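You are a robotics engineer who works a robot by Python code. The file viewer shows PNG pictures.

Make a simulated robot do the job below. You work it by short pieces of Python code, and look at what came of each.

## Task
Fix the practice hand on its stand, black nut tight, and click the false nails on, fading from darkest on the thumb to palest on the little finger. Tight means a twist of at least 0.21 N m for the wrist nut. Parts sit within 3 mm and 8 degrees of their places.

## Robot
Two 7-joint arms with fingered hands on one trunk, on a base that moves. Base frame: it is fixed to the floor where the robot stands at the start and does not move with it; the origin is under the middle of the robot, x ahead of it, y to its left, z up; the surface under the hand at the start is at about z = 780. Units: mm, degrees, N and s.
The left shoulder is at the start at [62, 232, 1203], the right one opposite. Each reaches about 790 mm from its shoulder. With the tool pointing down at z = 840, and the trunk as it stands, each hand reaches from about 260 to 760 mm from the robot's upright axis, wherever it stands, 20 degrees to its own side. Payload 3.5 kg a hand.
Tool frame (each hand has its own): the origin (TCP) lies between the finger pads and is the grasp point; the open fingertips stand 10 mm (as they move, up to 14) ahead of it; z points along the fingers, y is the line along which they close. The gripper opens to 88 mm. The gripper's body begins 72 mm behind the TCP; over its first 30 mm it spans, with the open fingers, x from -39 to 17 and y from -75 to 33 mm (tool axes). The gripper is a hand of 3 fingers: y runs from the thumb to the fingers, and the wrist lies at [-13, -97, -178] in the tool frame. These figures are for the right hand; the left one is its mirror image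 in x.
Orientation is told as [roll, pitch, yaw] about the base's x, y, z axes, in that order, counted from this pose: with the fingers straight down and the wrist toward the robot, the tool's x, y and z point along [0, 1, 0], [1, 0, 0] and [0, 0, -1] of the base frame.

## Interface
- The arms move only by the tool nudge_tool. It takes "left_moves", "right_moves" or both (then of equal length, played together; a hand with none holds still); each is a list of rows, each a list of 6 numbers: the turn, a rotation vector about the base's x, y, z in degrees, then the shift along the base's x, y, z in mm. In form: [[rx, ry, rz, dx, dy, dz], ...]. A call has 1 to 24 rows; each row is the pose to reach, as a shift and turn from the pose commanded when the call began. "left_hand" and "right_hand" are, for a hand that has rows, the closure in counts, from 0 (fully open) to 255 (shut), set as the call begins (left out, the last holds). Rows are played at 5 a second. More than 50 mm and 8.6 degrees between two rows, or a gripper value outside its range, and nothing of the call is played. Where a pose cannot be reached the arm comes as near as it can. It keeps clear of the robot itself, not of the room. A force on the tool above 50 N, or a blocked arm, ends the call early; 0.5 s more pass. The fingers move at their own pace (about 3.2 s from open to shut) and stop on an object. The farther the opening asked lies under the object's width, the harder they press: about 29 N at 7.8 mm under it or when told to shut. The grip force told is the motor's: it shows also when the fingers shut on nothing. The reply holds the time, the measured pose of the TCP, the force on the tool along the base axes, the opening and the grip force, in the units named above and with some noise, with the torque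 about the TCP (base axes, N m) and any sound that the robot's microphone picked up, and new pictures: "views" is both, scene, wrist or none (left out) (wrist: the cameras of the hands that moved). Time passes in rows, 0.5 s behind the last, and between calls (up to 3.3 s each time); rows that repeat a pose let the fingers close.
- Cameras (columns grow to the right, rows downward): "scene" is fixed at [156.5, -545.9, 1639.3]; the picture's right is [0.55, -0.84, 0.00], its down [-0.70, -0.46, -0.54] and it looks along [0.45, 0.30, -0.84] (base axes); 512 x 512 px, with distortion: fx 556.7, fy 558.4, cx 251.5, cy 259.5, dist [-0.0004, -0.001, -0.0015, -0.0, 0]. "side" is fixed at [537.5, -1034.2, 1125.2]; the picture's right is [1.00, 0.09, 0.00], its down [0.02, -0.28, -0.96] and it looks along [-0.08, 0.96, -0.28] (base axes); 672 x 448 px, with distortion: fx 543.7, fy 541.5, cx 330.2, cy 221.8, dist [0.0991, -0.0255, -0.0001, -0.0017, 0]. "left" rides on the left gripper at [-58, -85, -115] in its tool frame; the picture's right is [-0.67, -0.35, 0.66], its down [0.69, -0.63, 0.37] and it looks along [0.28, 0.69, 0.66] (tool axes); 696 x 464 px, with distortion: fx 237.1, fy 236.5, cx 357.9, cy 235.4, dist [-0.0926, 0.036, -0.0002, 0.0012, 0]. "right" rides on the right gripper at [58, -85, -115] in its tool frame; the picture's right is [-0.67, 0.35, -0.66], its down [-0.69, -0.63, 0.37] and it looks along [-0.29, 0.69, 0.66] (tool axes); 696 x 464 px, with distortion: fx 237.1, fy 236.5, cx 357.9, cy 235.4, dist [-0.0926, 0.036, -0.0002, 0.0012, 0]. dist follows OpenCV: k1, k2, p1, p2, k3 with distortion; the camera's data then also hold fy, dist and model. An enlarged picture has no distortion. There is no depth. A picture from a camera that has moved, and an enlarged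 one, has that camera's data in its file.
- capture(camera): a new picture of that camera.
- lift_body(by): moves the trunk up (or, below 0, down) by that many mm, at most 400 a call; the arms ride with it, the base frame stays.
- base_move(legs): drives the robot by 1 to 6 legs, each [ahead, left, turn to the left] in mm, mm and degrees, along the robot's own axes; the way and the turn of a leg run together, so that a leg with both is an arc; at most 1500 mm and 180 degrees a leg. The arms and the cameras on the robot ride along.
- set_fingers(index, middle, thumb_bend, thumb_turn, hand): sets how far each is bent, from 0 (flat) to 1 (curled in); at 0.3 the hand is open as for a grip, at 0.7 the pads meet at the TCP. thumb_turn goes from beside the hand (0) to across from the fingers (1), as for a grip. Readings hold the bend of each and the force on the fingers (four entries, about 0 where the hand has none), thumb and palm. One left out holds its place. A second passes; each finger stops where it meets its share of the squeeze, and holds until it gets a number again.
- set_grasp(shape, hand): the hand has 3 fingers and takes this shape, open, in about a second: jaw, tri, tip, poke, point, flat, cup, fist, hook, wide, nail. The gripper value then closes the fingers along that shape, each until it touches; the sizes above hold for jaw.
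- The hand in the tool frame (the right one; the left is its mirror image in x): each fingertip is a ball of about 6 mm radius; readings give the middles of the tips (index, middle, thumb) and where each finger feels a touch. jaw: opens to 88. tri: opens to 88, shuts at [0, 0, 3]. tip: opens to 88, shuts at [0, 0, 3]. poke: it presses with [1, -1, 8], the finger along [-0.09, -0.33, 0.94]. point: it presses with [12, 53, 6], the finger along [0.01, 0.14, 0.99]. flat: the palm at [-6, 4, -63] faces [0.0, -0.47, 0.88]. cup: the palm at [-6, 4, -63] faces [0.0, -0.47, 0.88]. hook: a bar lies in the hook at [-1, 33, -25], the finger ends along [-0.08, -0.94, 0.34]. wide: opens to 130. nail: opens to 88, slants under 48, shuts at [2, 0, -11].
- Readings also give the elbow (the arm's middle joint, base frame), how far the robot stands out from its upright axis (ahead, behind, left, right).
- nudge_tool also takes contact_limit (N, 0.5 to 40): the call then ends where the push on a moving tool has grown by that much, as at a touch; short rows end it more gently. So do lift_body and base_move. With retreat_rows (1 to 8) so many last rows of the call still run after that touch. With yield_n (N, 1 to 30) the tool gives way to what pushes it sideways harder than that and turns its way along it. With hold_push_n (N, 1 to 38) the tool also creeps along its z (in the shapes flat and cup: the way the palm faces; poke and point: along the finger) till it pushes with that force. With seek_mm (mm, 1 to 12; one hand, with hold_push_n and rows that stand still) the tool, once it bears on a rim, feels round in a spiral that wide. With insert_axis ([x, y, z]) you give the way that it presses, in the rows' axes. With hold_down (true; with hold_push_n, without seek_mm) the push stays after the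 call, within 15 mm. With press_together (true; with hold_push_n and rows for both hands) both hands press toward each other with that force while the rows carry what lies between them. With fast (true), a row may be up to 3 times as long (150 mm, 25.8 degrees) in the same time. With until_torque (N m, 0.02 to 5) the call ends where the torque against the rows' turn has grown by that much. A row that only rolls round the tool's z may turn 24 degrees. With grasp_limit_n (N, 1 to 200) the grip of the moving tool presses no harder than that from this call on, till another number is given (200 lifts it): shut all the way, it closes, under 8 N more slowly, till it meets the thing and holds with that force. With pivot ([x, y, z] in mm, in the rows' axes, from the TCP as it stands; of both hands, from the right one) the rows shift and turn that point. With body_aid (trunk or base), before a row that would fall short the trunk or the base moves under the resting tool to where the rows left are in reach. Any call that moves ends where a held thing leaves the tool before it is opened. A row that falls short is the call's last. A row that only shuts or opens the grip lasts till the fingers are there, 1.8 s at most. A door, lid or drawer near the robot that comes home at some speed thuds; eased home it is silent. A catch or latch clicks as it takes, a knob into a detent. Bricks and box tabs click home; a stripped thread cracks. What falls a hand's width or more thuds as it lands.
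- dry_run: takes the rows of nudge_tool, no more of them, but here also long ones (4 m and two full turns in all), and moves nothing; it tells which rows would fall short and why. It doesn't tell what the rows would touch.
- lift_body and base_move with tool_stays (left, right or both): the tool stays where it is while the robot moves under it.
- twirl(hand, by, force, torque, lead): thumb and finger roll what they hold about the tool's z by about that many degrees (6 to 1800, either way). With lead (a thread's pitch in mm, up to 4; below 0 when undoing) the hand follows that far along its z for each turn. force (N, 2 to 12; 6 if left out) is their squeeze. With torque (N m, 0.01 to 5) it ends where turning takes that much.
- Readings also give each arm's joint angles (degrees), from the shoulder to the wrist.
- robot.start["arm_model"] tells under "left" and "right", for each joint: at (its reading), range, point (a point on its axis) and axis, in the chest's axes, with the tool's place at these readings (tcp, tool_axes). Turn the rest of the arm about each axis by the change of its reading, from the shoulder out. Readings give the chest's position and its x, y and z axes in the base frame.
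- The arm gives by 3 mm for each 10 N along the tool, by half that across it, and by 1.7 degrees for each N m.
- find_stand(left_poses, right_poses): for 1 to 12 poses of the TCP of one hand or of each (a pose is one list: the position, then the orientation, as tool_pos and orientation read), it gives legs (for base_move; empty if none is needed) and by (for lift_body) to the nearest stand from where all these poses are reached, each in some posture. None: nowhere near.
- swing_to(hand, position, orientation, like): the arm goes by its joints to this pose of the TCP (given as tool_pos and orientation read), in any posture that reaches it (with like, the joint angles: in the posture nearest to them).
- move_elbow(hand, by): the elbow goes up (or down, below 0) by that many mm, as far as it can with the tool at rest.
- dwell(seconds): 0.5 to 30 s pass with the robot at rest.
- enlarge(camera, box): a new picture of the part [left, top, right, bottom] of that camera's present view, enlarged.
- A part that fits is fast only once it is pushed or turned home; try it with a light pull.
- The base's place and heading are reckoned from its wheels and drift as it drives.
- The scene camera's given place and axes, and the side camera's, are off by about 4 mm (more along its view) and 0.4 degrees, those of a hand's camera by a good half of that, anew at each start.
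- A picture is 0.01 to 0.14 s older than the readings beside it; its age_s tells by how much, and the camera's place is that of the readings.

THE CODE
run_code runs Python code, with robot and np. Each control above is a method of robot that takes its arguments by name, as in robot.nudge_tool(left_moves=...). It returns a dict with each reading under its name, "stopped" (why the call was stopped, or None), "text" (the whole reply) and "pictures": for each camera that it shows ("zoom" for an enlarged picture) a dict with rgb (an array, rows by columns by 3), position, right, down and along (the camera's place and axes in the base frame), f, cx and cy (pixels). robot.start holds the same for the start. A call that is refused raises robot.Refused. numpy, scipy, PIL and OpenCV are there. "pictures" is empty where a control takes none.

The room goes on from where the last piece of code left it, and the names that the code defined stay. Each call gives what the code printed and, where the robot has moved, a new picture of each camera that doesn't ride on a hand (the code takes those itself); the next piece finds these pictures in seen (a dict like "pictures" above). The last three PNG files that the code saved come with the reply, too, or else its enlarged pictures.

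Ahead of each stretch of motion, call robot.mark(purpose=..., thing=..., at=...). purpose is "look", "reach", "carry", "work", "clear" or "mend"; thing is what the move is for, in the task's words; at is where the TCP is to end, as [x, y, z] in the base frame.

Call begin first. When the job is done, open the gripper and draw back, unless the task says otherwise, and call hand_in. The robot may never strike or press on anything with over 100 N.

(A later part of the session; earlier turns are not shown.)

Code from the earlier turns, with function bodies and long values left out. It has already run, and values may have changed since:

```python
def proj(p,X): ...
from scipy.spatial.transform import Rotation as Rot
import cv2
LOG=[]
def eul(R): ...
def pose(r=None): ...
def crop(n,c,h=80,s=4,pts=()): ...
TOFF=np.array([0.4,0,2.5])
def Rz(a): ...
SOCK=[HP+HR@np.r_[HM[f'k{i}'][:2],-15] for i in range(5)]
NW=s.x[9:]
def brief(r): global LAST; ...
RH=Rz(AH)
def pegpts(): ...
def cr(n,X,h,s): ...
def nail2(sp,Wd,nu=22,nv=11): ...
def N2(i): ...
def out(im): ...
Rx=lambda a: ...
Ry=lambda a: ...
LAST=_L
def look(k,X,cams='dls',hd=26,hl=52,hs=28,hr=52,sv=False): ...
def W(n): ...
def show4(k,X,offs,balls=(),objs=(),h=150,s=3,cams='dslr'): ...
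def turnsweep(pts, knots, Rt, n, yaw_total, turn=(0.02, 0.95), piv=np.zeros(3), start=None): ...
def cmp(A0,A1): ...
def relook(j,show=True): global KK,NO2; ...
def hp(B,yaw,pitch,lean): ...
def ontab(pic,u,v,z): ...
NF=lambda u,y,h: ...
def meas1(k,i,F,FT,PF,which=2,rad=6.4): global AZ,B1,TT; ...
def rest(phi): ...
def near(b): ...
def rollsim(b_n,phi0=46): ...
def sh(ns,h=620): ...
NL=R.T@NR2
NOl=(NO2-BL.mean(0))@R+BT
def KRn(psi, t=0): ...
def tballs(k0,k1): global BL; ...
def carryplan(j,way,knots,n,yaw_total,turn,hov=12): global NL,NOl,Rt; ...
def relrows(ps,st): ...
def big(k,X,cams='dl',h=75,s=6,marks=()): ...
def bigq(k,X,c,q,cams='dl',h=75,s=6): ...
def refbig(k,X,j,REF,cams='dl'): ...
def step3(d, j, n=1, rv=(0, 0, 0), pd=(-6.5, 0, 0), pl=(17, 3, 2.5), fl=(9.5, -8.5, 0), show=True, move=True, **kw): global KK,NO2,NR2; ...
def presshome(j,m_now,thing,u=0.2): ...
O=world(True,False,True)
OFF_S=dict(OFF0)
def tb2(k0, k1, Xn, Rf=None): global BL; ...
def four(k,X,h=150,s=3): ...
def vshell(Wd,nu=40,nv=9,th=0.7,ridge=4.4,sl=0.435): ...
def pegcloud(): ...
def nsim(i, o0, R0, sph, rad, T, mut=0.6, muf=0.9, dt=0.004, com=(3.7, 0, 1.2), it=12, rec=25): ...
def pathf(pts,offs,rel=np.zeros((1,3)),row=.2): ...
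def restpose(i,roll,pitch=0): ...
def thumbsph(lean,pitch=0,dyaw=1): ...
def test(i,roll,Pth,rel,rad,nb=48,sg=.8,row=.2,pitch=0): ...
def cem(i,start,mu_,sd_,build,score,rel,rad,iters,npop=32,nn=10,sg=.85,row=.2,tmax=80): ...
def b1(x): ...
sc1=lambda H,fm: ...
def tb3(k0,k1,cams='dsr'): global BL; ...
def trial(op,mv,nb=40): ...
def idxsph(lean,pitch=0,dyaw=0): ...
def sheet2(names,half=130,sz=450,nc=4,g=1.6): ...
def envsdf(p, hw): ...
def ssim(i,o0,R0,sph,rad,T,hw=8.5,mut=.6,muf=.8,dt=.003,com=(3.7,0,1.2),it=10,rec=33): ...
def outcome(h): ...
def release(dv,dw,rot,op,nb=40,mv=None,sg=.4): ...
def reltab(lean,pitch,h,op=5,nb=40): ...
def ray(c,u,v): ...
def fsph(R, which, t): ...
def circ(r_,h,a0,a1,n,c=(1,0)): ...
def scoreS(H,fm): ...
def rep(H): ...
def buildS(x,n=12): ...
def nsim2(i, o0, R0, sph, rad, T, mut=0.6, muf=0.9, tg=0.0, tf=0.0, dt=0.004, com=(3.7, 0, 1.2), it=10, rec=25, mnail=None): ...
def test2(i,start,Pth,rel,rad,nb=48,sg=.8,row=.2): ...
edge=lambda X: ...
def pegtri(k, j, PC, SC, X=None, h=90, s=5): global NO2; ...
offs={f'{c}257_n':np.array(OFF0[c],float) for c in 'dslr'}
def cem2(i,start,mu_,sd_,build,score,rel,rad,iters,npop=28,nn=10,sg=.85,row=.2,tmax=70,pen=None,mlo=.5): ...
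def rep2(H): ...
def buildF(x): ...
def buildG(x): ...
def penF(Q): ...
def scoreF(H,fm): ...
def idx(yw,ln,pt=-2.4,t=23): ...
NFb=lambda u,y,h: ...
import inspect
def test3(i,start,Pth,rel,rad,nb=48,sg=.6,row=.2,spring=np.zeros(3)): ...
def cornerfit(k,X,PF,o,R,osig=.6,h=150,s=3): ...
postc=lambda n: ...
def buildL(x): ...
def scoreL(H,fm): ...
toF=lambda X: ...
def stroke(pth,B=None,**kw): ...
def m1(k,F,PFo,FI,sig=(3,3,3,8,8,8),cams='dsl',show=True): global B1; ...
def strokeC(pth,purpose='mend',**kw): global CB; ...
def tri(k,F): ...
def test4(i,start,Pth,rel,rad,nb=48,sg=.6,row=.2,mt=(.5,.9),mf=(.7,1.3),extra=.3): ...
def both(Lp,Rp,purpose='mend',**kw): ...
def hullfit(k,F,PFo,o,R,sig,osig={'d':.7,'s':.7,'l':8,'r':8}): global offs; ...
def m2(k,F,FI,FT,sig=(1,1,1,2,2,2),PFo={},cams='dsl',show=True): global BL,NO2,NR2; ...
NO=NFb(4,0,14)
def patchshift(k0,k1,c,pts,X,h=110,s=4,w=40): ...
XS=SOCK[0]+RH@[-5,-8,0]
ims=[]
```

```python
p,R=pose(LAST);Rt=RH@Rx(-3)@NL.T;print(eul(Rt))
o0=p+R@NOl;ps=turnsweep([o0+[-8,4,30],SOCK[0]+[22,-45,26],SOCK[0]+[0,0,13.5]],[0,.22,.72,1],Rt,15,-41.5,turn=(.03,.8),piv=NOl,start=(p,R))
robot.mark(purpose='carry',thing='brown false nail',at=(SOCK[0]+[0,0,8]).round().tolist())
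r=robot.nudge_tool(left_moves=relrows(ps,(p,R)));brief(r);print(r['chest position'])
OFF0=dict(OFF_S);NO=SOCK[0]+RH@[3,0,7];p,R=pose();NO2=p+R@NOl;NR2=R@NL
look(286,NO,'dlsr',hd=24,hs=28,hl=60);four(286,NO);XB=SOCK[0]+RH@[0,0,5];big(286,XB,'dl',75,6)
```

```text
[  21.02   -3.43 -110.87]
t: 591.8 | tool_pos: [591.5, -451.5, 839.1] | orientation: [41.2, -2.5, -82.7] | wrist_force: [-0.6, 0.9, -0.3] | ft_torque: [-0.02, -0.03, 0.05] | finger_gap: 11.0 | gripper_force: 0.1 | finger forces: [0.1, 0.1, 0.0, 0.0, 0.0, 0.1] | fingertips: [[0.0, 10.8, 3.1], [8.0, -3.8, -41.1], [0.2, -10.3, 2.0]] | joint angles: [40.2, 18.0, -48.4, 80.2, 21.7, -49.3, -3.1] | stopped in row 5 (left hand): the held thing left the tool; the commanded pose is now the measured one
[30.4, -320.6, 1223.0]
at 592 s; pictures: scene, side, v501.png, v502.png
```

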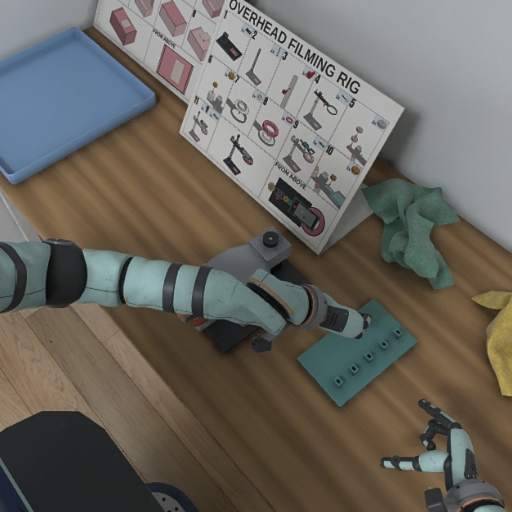

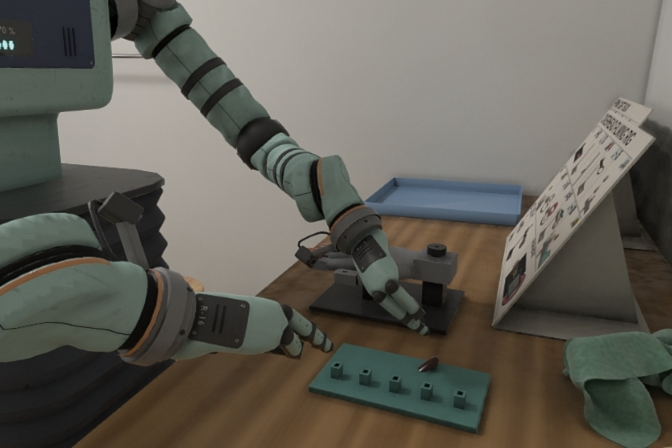

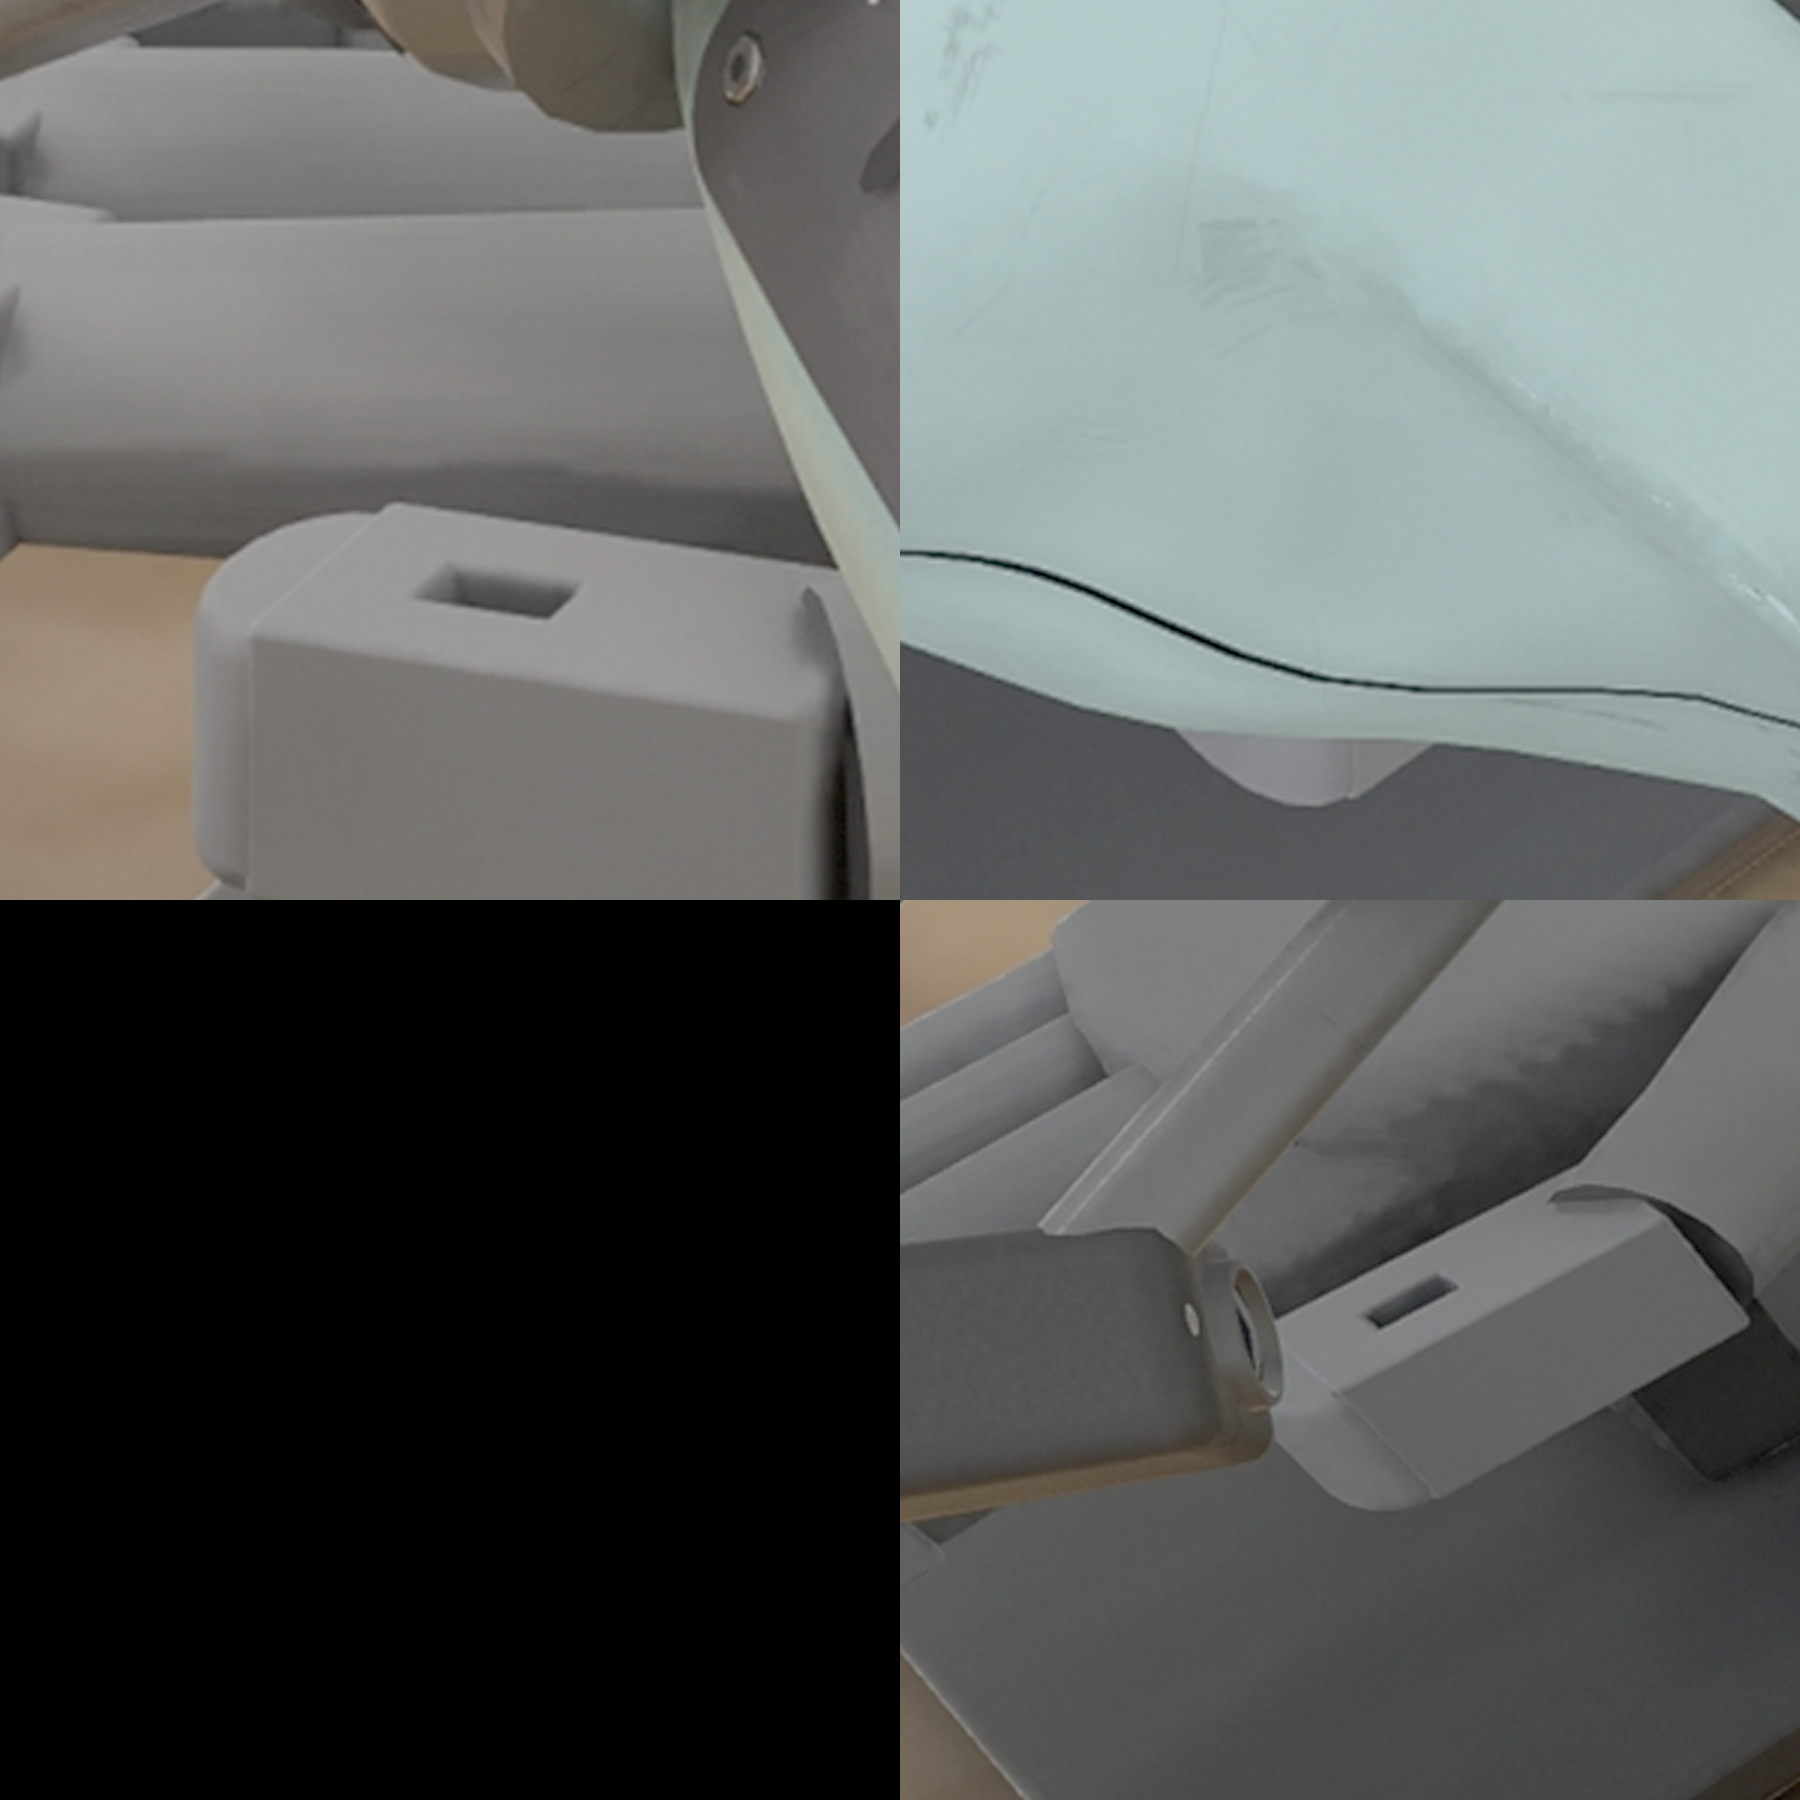

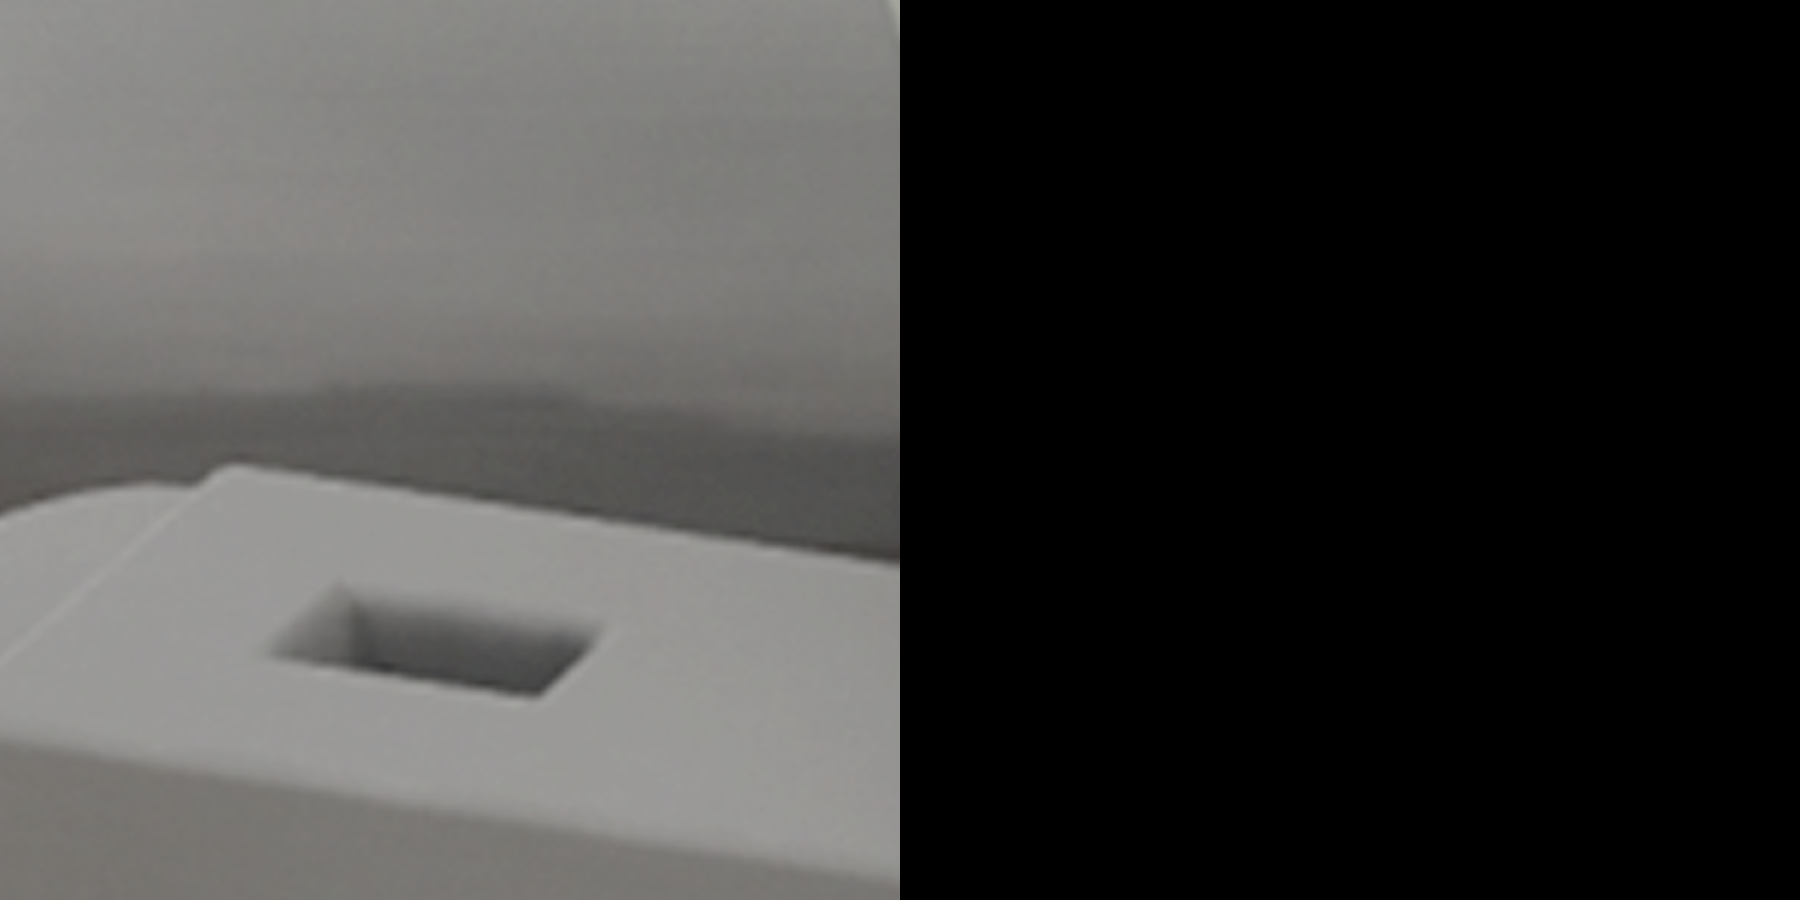

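```python
OFF0={'d':(1.9,.7),'s':(2.6,.8),'l':(-15,10),'r':(-8,-50)}
NO=np.array([600,-458,793.]);look(287,NO,'dlsr',hd=34);four(287,NO)
```

```text
at 592 s; pictures: v503.png
```

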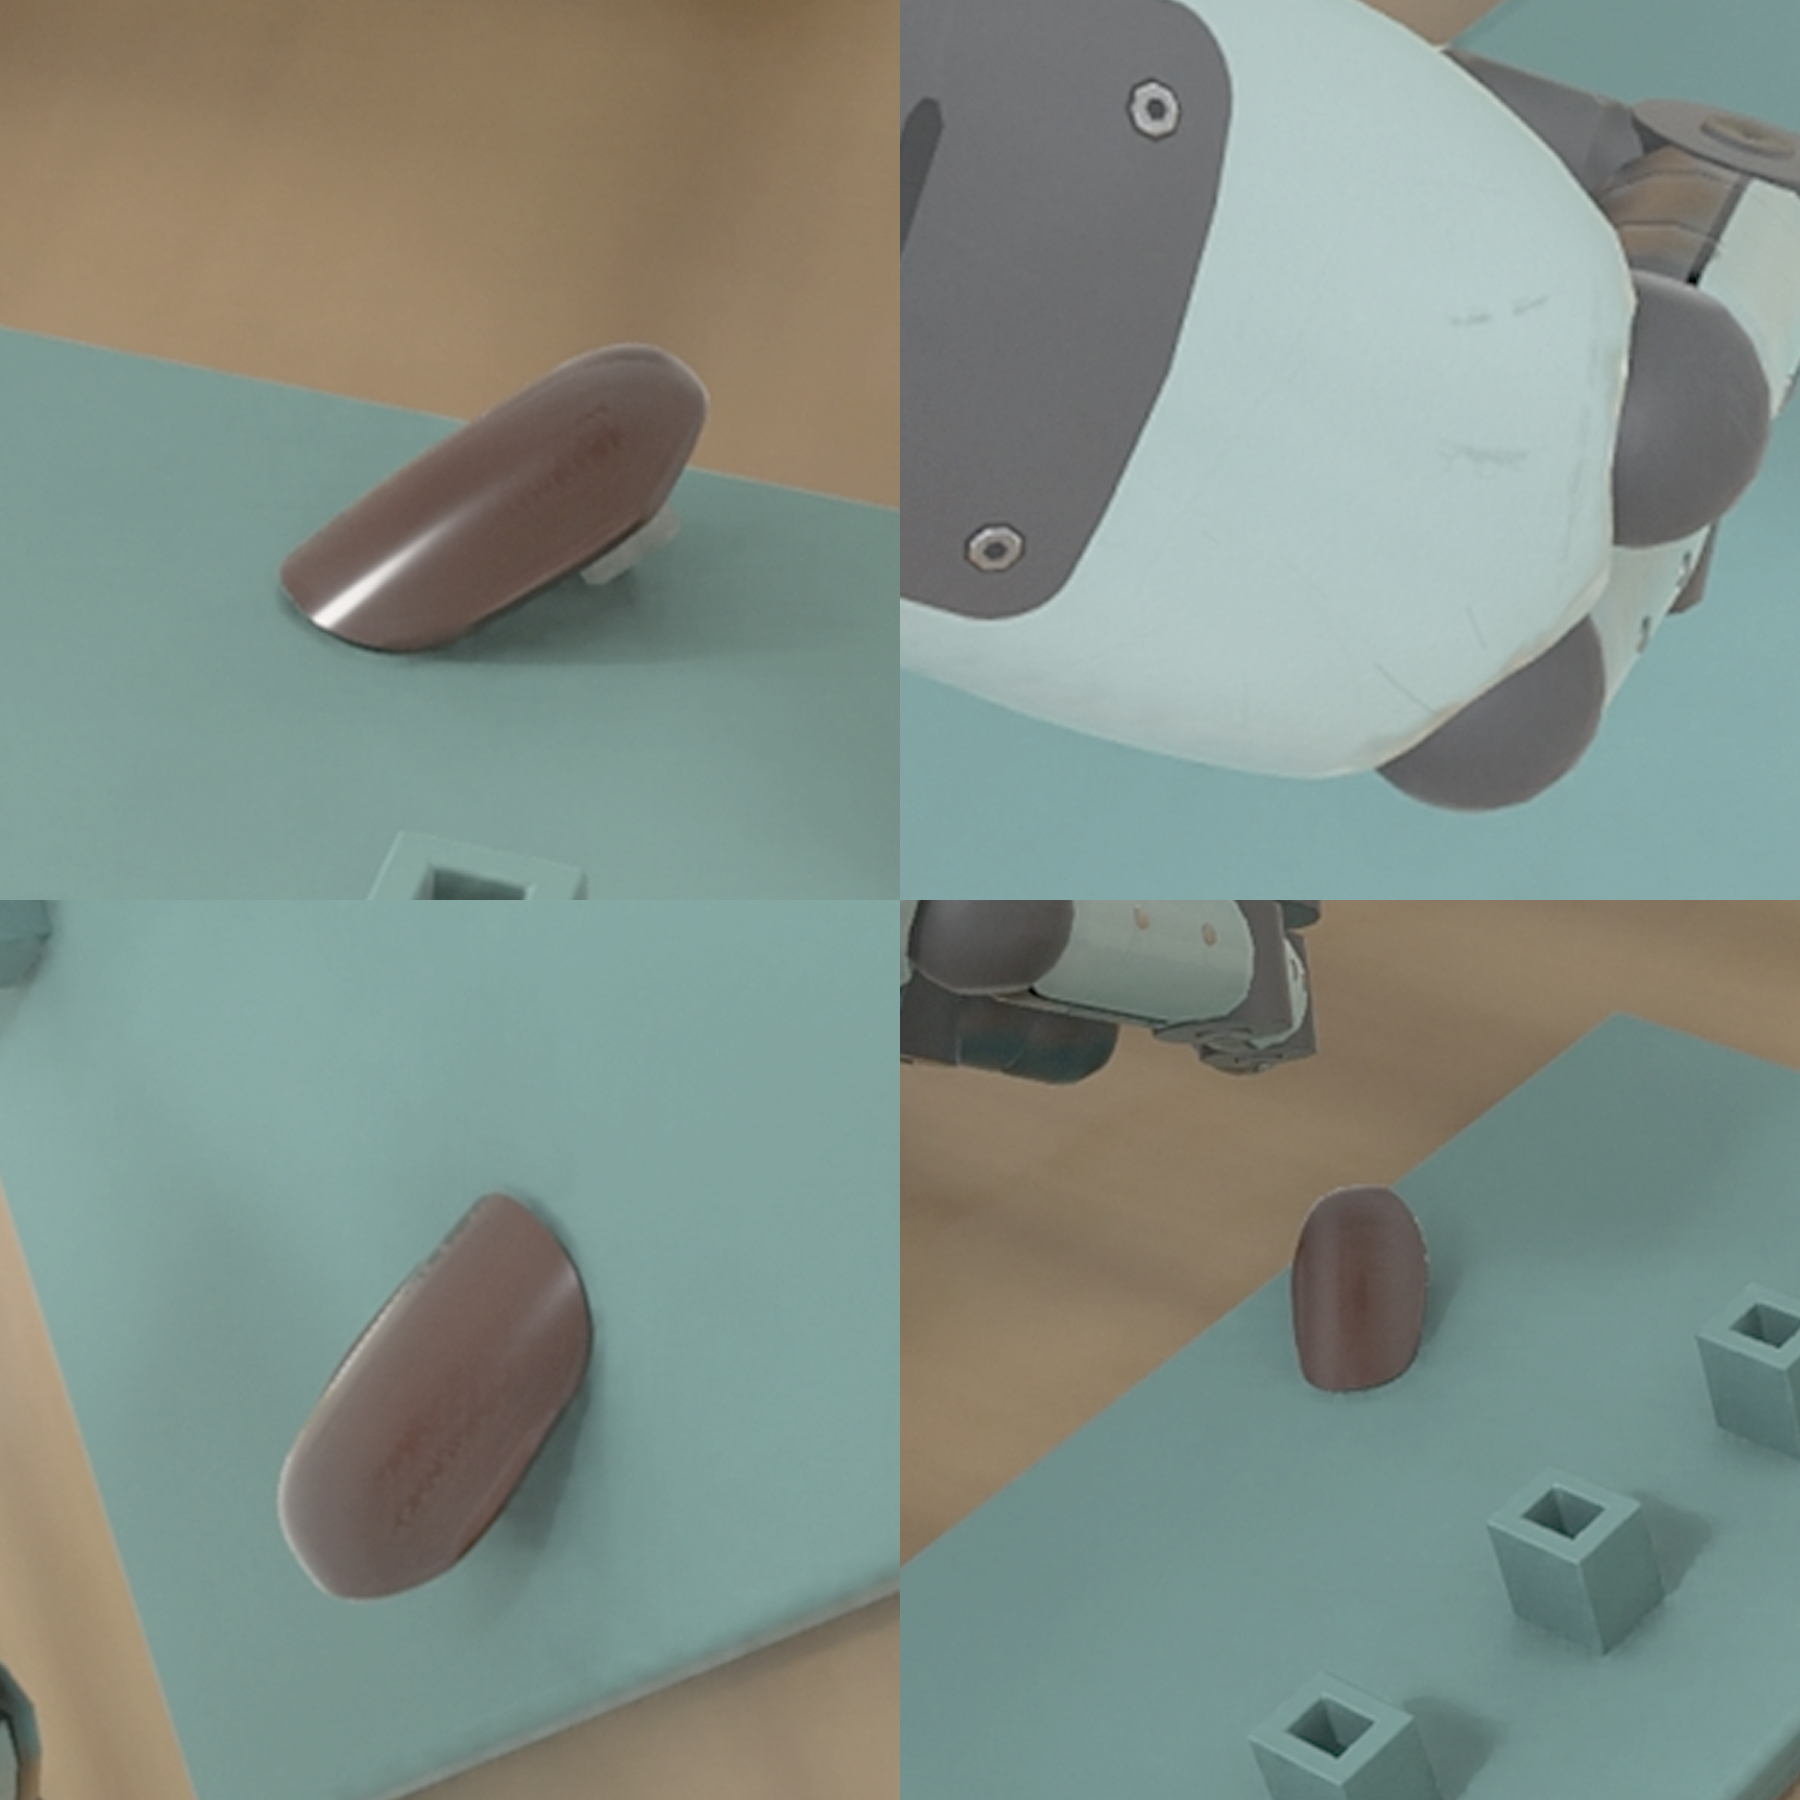

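```python
print(NW,TOFF)
for r in LOG:
    t_=r.get('left_touch')
    if t_ and t_[0] is not None and t_[2] is not None and not isinstance(t_[0],str) and not isinstance(t_[2],str) and r['left_finger_gap']>5 and r['left_finger_gap']<17:
        f=np.array(r['left_fingertips']);print(r['t'],r['left_finger_gap'],r['left_finger forces'][0],r['left_finger forces'][4],'I',np.round(np.array(t_[0])-f[0],1),'T',np.round(np.array(t_[2])-f[2],1),'I-T',np.round(np.array(t_[0])-t_[2],1),np.round(r['left_orientation']),round(r['left_tool_pos'][2]))
```

```text
[14.33 12.3  15.74 13.5  13.65] [0.4 0.  2.5]
152.7 6.2 4.1 3.6 I [-3.  -3.5  0.3] T [-4.   0.2 -0.8] I-T [-4.4  9.   1.5] [ 0.  0. 45.] 876
160.9 15.9 17.9 28.3 I [ 1.9 -1.6  0.7] T [-0.8  2.9  0.3] I-T [-3.6 26.9  1.5] [ -0.   0. -20.] 874
166.7 16.4 16.4 26.2 I [ 2.3 -1.1  0.9] T [-0.3  2.7  0.2] I-T [-5.3 28.1  2. ] [  0.  -0. -46.] 874
168.5 15.3 11.1 23.4 I [ 1.2 -2.7  0.3] T [-1.6  1.7 -0.2] I-T [-11.9  25.    3.4] [  0.  -0. -52.] 873
172.8 16.2 17.4 28.9 I [ 1.  -3.1 -0.5] T [ 0.8  3.2 -0.6] I-T [-1.6 26.7  1.6] [ -0.  -0. -71.] 873
180.8 11.6 3.3 6.7 I [ 0.6 -5.1 -0.6] T [-1.   3.9  0. ] I-T [-4.9 15.9  0.5] [  0.   0. -18.] 807
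196.7 10.8 3.8 4.3 I [-1.1 -4.6  0.5] T [-0.2  3.3  1.7] I-T [-1.3 14.4  0.1] [ -0.  -1. -18.] 807
197.6 10.9 3.9 3.9 I [-1.  -4.7 -0.2] T [0.  5.9 1.7] I-T [-1.4 11.7 -0.6] [ -0.  -1. -18.] 811
203.0 8.6 4.2 4.2 I [ 0.5 -4.8 -0.4] T [-2.1  4.   0.4] I-T [ 0.2 13.4  0.1] [  -0.   -1. -108.] 867
203.7 8.7 4.2 4.2 I [ 0.5 -4.6 -0.4] T [-0.7  3.2 -0.1] I-T [-0.6 13.6 -0.5] [   0.   -1. -105.] 859
204.3 9.4 4.2 4.2 I [ 0.8 -4.8  0. ] T [-0.7  3.4  1.1] I-T [ 0.1 14.   0. ] [   0.   -1. -105.] 860
206.5 10.2 4.7 5.2 I [ 1.1 -4.6  1.1] T [0.1 4.1 3. ] I-T [ 0.6 13.9 -0.4] [   0.   -1. -105.] 854
219.1 8.9 4.9 3.8 I [-1.2 -4.   0.7] T [0.3 5.3 0.8] I-T [-1.5 14.   0.9] [  0.  -1. -18.] 806
225.1 9.0 3.0 3.3 I [ 0.6 -3.5 -2.4] T [-0.6  5.3 -0.6] I-T [-0.2 12.8 -1.6] [  0.  -1. -18.] 806
226.2 6.6 3.1 3.1 I [-0.6 -4.3 -3.8] T [-1.4  4.  -0.9] I-T [-0.6 11.8 -0.9] [  0.  -1. -18.] 810
232.9 7.6 2.0 2.1 I [-1.  -3.7 -1.3] T [-1.2  5.9 -1.3] I-T [-0.3 12.8  0.8] [  0.  -1. -18.] 806
233.7 8.1 2.1 2.1 I [-0.4 -3.3 -1.4] T [-0.4  5.3 -1.1] I-T [-0.3 13.5  2.3] [  0.  -1. -18.] 810
234.5 8.1 2.1 2.1 I [-0.7 -3.  -1.3] T [-1.4  5.4 -0.6] I-T [ 0.4 13.7  1.9] [  0.  -1. -18.] 816
239.5 8.1 2.0 1.9 I [-0.7 -4.2 -1. ] T [-0.9  5.3 -0.8] I-T [-0.1 12.6  2.4] [  -0.   -1. -108.] 862
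240.4 8.1 2.0 2.0 I [-0.4 -3.5 -1.2] T [-1.4  5.3 -1.3] I-T [ 0.7 13.3  2.7] [  -0.   -1. -108.] 858
242.1 8.2 0.8 2.7 I [-0.4 -3.9 -3.8] T [0.3 2.1 3.4] I-T [-0.6 13.7 -4.8] [  -0.   -1. -108.] 855
246.4 7.0 1.4 1.4 I [-0.9 -4.4 -3.3] T [-1.2  4.9 -1.4] I-T [ 0.4 10.4  0.5] [  -0.   -1. -107.] 806
247.7 7.0 1.8 2.5 I [-1.7 -2.6 -0.1] T [-2.1  0.9  3.4] I-T [ 0.5 16.2 -1.1] [  -0.   -1. -107.] 799
309.8 8.7 3.8 3.5 I [ 0.3 -4.2 -0.4] T [-1.1  4.4  0.2] I-T [-0.3 13.   1.6] [ 1. 28. 12.] 841
312.9 8.1 2.0 2.1 I [-1.6 -4.6 -0.6] T [0.4 3.3 1.8] I-T [-1.   7.8  0.1] [ 1. 28. 12.] 841
312.9 8.1 2.0 2.1 I [-1.6 -4.6 -0.6] T [0.4 3.3 1.8] I-T [-1.   7.8  0.1] [ 1. 28. 12.] 841
316.2 8.1 1.8 2.3 I [-1.1 -3.7 -0.1] T [-2.   4.3  1. ] I-T [-0.5  8.   0.5] [ -7. -21. -43.] 872
316.2 8.1 1.8 2.3 I [-1.1 -3.7 -0.1] T [-2.   4.3  1. ] I-T [-0.5  8.   0.5] [ -7. -21. -43.] 872
317.4 8.1 2.5 2.3 I [-2.  -2.5 -2. ] T [-2.7  4.1  0.9] I-T [-0.7  9.4 -1.3] [ -7. -21. -43.] 872
318.4 7.7 1.4 2.7 I [-1.4 -3.3  0.5] T [-0.8  3.9 -0.7] I-T [-2.   8.8  2.8] [ -7. -21. -43.] 872
318.4 7.7 1.4 2.7 I [-1.4 -3.3  0.5] T [-0.8  3.9 -0.7] I-T [-2.   8.8  2.8] [ -7. -21. -43.] 872
324.3 7.2 4.4 3.4 I [-0.9 -3.5 -0.5] T [0.  5.1 1.5] I-T [-0.8 13.8 -1. ] [-19.  21. -55.] 870
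325.0 7.3 4.6 3.4 I [-0.3 -4.   0. ] T [0.8 4.8 0.6] I-T [-1.  13.6  0.4] [-19.  21. -55.] 871
350.2 10.6 1.9 1.9 I [ 0.  -3.3  0.7] T [-0.1  3.3  0.9] I-T [-0.6 13.8  0.9] [  0.  -1. 125.] 791
351.3 9.7 1.8 1.8 I [ 0.2 -3.   0.5] T [0.4 5.3 1.2] I-T [-0.1 12.9 -0.4] [  0.  -1. 125.] 803
357.1 9.7 1.7 1.6 I [ 0.7 -3.7  0.8] T [0.  4.7 1.5] I-T [ 0.8 12.8 -0.4] [ -28.    1. -108.] 866
358.2 9.7 1.8 1.6 I [ 0.  -3.2  0.4] T [0.3 5.  2.1] I-T [-0.2 13.  -1.4] [ -28.    1. -108.] 859
358.9 9.7 1.7 1.7 I [-0.3 -3.9  0.7] T [0.2 4.4 1.6] I-T [-0.4 12.9 -0.6] [ -28.    1. -108.] 858
359.3 9.7 1.9 1.7 I [ 0.2 -3.   1. ] T [-0.2  5.2  0.2] I-T [ 0.5 13.   1.1] [ -28.    1. -108.] 858
360.0 9.7 1.8 1.7 I [ 0.4 -3.6  0.2] T [-0.4  5.1  1.6] I-T [ 0.9 12.5 -1.1] [ -28.    1. -108.] 858
360.5 9.7 2.0 1.5 I [ 0.4 -2.8  1.7] T [-0.2  5.   1.7] I-T [ 0.7 13.4  0.3] [ -28.    1. -108.] 856
360.8 9.7 2.0 1.7 I [ 0.7 -3.   0.9] T [-0.1  5.3  1.7] I-T [ 0.9 12.9 -0.5] [ -28.    1. -108.] 856
423.8 11.5 1.4 1.2 I [ 0.3 -2.3 -1.4] T [0.1 5.5 1.5] I-T [-0.4 13.3 -2.5] [ 35.  -1. 136.] 791
426.0 8.9 1.1 1.0 I [-1.1 -2.5  1. ] T [-0.3  5.8  3.5] I-T [-0.9  9.8 -1.6] [ 35.  -1. 136.] 791
428.9 7.3 1.1 0.9 I [-1.5 -4.1 -0.4] T [-0.5  5.4  2.1] I-T [-1.1  8.6 -1.6] [  35.   -0. -169.] 791
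437.1 11.6 0.6 0.6 I [-1.7 -5.4 -0.5] T [-0.7  5.2  0.5] I-T [-0.6 13.5 -0.5] [ 46.  -2. 171.] 791
438.0 9.5 0.8 1.0 I [-0.6 -4.7  0.5] T [-1.3  5.4  0.6] I-T [ 0.5 13.5  1.1] [ 46.  -2. 171.] 799
441.7 8.6 0.7 0.9 I [-0.7 -4.4  0.6] T [-1.4  5.4  1.8] I-T [ 0.5 13.8  0. ] [  19.   -1. -108.] 863
442.6 8.6 0.8 0.8 I [-1.  -5.   0.9] T [-0.5  6.   1.4] I-T [-0.7 12.6  0.7] [  19.   -1. -108.] 859
443.1 8.6 0.9 0.8 I [-1.2 -5.   0.9] T [-0.9  5.1  1.3] I-T [-0.5 13.5  0.8] [  19.   -1. -108.] 859
443.6 8.6 0.9 0.6 I [-0.4 -4.3  0.3] T [-1.1  5.4  1.8] I-T [ 0.5 13.9 -0.3] [  19.   -1. -108.] 857
444.2 8.6 0.9 0.6 I [-0.3 -4.9  0.4] T [-1.8  5.8  1.5] I-T [ 1.3 12.9  0.1] [  19.   -1. -108.] 858
444.6 8.6 0.9 0.7 I [-0.7 -4.9  0.6] T [-1.3  4.9  1.7] I-T [ 0.4 13.8  0.1] [  19.   -1. -108.] 856
459.6 13.9 2.1 1.6 I [ 1.1 -4.4  2.5] T [-0.2  3.8  4.7] I-T [ 0.8 12.3 -0.8] [  0.  -2. -18.] 809
460.3 15.5 0.6 0.4 I [-0.9 -4.6  0.3] T [-0.9  5.1  3.3] I-T [ 0.6 12.2 -0.8] [  0.  -1. -18.] 808
464.2 12.3 0.5 1.1 I [-0.1 -6.4  1.5] T [-1.4  6.3 -0.2] I-T [ 0.5 10.   2.7] [  0.  -1. -18.] 808
465.4 12.0 0.8 0.8 I [ 0.  -5.1  1.8] T [-1.1  5.3  0.4] I-T [ 0.6 11.9  2.6] [  0.  -1. -18.] 817
476.6 7.0 0.6 0.8 I [-0.4 -5.7 -0.5] T [-0.3  4.6  1.5] I-T [ 0.1 10.5 -2.2] [  46.   -2. -139.] 791
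486.0 9.2 0.8 0.7 I [-2.3 -5.5  1.8] T [-1.5  6.4 -0.8] I-T [-0.4 10.   4.7] [  50.   -2. -159.] 790
494.0 10.3 0.8 0.7 I [ 0.3 -5.6 -1.9] T [-0.2  5.8 -1.2] I-T [-0.3 11.4  0.2] [  50.   -2. -140.] 790
495.2 9.7 0.9 0.9 I [ 0.6 -4.3 -1.1] T [-0.4  5.3  0.8] I-T [-0.2 12.4  0.4] [  50.   -2. -140.] 796
500.0 9.7 0.8 0.8 I [ 0.7 -5.3 -0.9] T [-0.7  5.9  0.7] I-T [ 0.2 10.8  0.7] [  22.   -4. -109.] 863
500.8 9.7 0.8 0.8 I [ 0.7 -6.1 -1.2] T [-1.6  5.9  0.7] I-T [ 1.1 10.   0.4] [  21.   -4. -110.] 860
513.0 9.2 0.3 0.4 I [-1.  -5.4  0.8] T [-0.3  5.9 -0.3] I-T [ 0.  11.9  1.4] [  50.   -2. -153.] 790
518.6 7.4 0.8 0.8 I [-1.4 -5.4 -0.2] T [-0.4  5.3  1.3] I-T [-0.7 11.9 -0.7] [ 50.  -2. -33.] 799
519.7 7.4 0.8 0.8 I [-1.8 -4.7 -0.4] T [-0.5  6.4  0.4] I-T [-1.  11.5  0. ] [ 50.  -2. -33.] 792
520.8 7.4 0.7 0.8 I [-0.9 -5.9 -0.6] T [ 0.   6.3 -0.9] I-T [-0.6 10.4  1.1] [ 50.  -2. -33.] 790
533.5 8.3 1.6 1.4 I [-0.8 -3.6  1. ] T [-1.2  4.4  1.1] I-T [-0.9 11.8 -0.5] [ 50.  -3. 145.] 798
534.5 8.7 1.7 1.6 I [-0.2 -3.2  1.3] T [-1.5  4.4  1.4] I-T [ 0.  12.5  0.4] [ 50.  -3. 145.] 798
538.8 8.7 1.6 1.5 I [ 0.4 -3.7  0.9] T [-0.6  5.   2. ] I-T [-0.3 11.4 -0.6] [  23.    2. -102.] 864
539.7 8.7 1.7 1.5 I [ 0.5 -3.4  1.5] T [-0.5  5.   1.4] I-T [-0.3 11.7  0.6] [  22.    3. -105.] 862
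540.4 8.7 1.5 1.6 I [ 1.  -4.2  1.2] T [-0.6  5.   2.3] I-T [ 0.3 10.9 -0.6] [  22.    3. -105.] 859
541.4 8.7 1.7 1.5 I [ 0.  -3.3  1.2] T [-1.8  4.6  2.1] I-T [ 0.5 12.2 -0.4] [  22.    3. -105.] 858
542.3 8.7 1.7 1.5 I [ 0.2 -2.5  0.6] T [-1.5  4.7  1.9] I-T [ 0.4 12.9 -0.8] [  22.    3. -105.] 856
542.7 8.7 2.7 1.4 I [-0.7 -4.1  1.9] T [-1.1  4.6  2. ] I-T [-0.3 13.1  0.8] [  22.    3. -105.] 854
588.3 14.6 1.2 1.1 I [-1.8 -4.3  1.3] T [-0.9  4.4  2.4] I-T [ 0.1 15.8  0.2] [ 50.  -2. -71.] 797
589.6 13.2 1.0 1.2 I [-1.6 -3.6  3.5] T [-0.7  4.5  0.8] I-T [ 0.1 16.4  4. ] [ 50.  -2. -71.] 805
590.6 13.2 1.0 1.2 I [-1.5 -3.5  1.9] T [-1.   5.3  1.4] I-T [ 0.5 15.7  1.8] [ 50.  -2. -71.] 805
at 592 s; pictures: none, as the robot has not moved
```

```python
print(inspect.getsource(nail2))
F={'d':[(630,343),(680,360),(708,405),(690,460),(655,513),(575,563),(470,625),(395,652),(320,628),(280,580),(300,548),(400,470),(500,403),(570,362)],
'l':[(495,1192),(545,1222),(585,1290),(592,1350),(560,1420),(510,1500),(450,1567),(365,1599),(315,1580),(278,1505),(300,1435),(360,1340),(440,1245)],
'r':[(1360,1185),(1320,1197),(1296,1240),(1291,1300),(1297,1365),(1335,1391),(1395,1381),(1422,1335),(1430,1270),(1415,1215),(1390,1189)]}
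PFo={'d':[(583,575),(600,585),(678,535),(672,512),(640,560)]}
NO2,NR2=hullfit(287,F,PFo,np.array([607,-457,791.5]),Rz(203)@Ry(28),np.array([3,3,1,4,4,6.]));print(NO2,Rot.from_matrix(NR2).as_euler('xyz',degrees=True),(NO2-O['tray'][0])@O['tray'][1])
show4(287,NO,offs,[],[NO2+N2(2)@NR2.T,NO2+pegpts()@NR2.T]+[postc(n) for n in('post2','post3','post4','tray')],150,3,cams='dslr')
look(288,NO2,'d',hd=14);out(cr('d288_n',NO2+[-3,0,0],220,3))
```

```text
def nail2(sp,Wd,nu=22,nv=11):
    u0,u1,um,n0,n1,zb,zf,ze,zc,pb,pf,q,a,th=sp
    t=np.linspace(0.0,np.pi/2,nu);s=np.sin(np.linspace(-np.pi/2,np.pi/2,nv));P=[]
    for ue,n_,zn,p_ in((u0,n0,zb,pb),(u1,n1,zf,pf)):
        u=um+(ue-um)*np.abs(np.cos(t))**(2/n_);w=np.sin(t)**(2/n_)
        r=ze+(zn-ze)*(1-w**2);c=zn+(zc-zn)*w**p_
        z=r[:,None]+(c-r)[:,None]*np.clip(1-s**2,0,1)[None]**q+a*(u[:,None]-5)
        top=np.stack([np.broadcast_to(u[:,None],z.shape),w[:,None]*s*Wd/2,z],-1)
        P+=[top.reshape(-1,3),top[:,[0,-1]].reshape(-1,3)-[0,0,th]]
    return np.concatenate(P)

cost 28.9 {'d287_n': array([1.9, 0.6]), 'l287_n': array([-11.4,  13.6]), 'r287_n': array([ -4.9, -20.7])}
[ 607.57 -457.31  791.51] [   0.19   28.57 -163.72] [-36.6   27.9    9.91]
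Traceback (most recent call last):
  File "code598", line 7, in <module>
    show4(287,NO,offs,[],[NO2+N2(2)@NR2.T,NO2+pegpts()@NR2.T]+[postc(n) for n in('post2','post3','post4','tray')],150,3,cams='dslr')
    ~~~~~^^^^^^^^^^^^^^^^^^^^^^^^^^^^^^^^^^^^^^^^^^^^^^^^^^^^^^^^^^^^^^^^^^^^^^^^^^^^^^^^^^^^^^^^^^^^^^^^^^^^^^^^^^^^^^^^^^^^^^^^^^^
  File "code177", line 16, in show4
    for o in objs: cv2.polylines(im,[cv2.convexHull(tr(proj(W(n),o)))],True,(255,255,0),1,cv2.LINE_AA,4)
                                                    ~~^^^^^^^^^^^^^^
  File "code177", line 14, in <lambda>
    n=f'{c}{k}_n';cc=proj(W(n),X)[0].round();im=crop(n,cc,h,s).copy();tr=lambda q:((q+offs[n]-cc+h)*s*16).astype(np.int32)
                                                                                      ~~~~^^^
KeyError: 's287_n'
at 592 s; pictures: none, as the robot has not moved
```

```python
show4(287,NO,offs,[],[NO2+N2(2)@NR2.T,NO2+pegpts()@NR2.T]+[postc(n) for n in('post2','post3','post4','tray')],150,3,cams='dlr')
look(288,NO2,'d',hd=14);out(cr('d288_n',NO2+[-3,0,0],220,3))
```

```text
at 592 s; pictures: v504.png, v505.png
```

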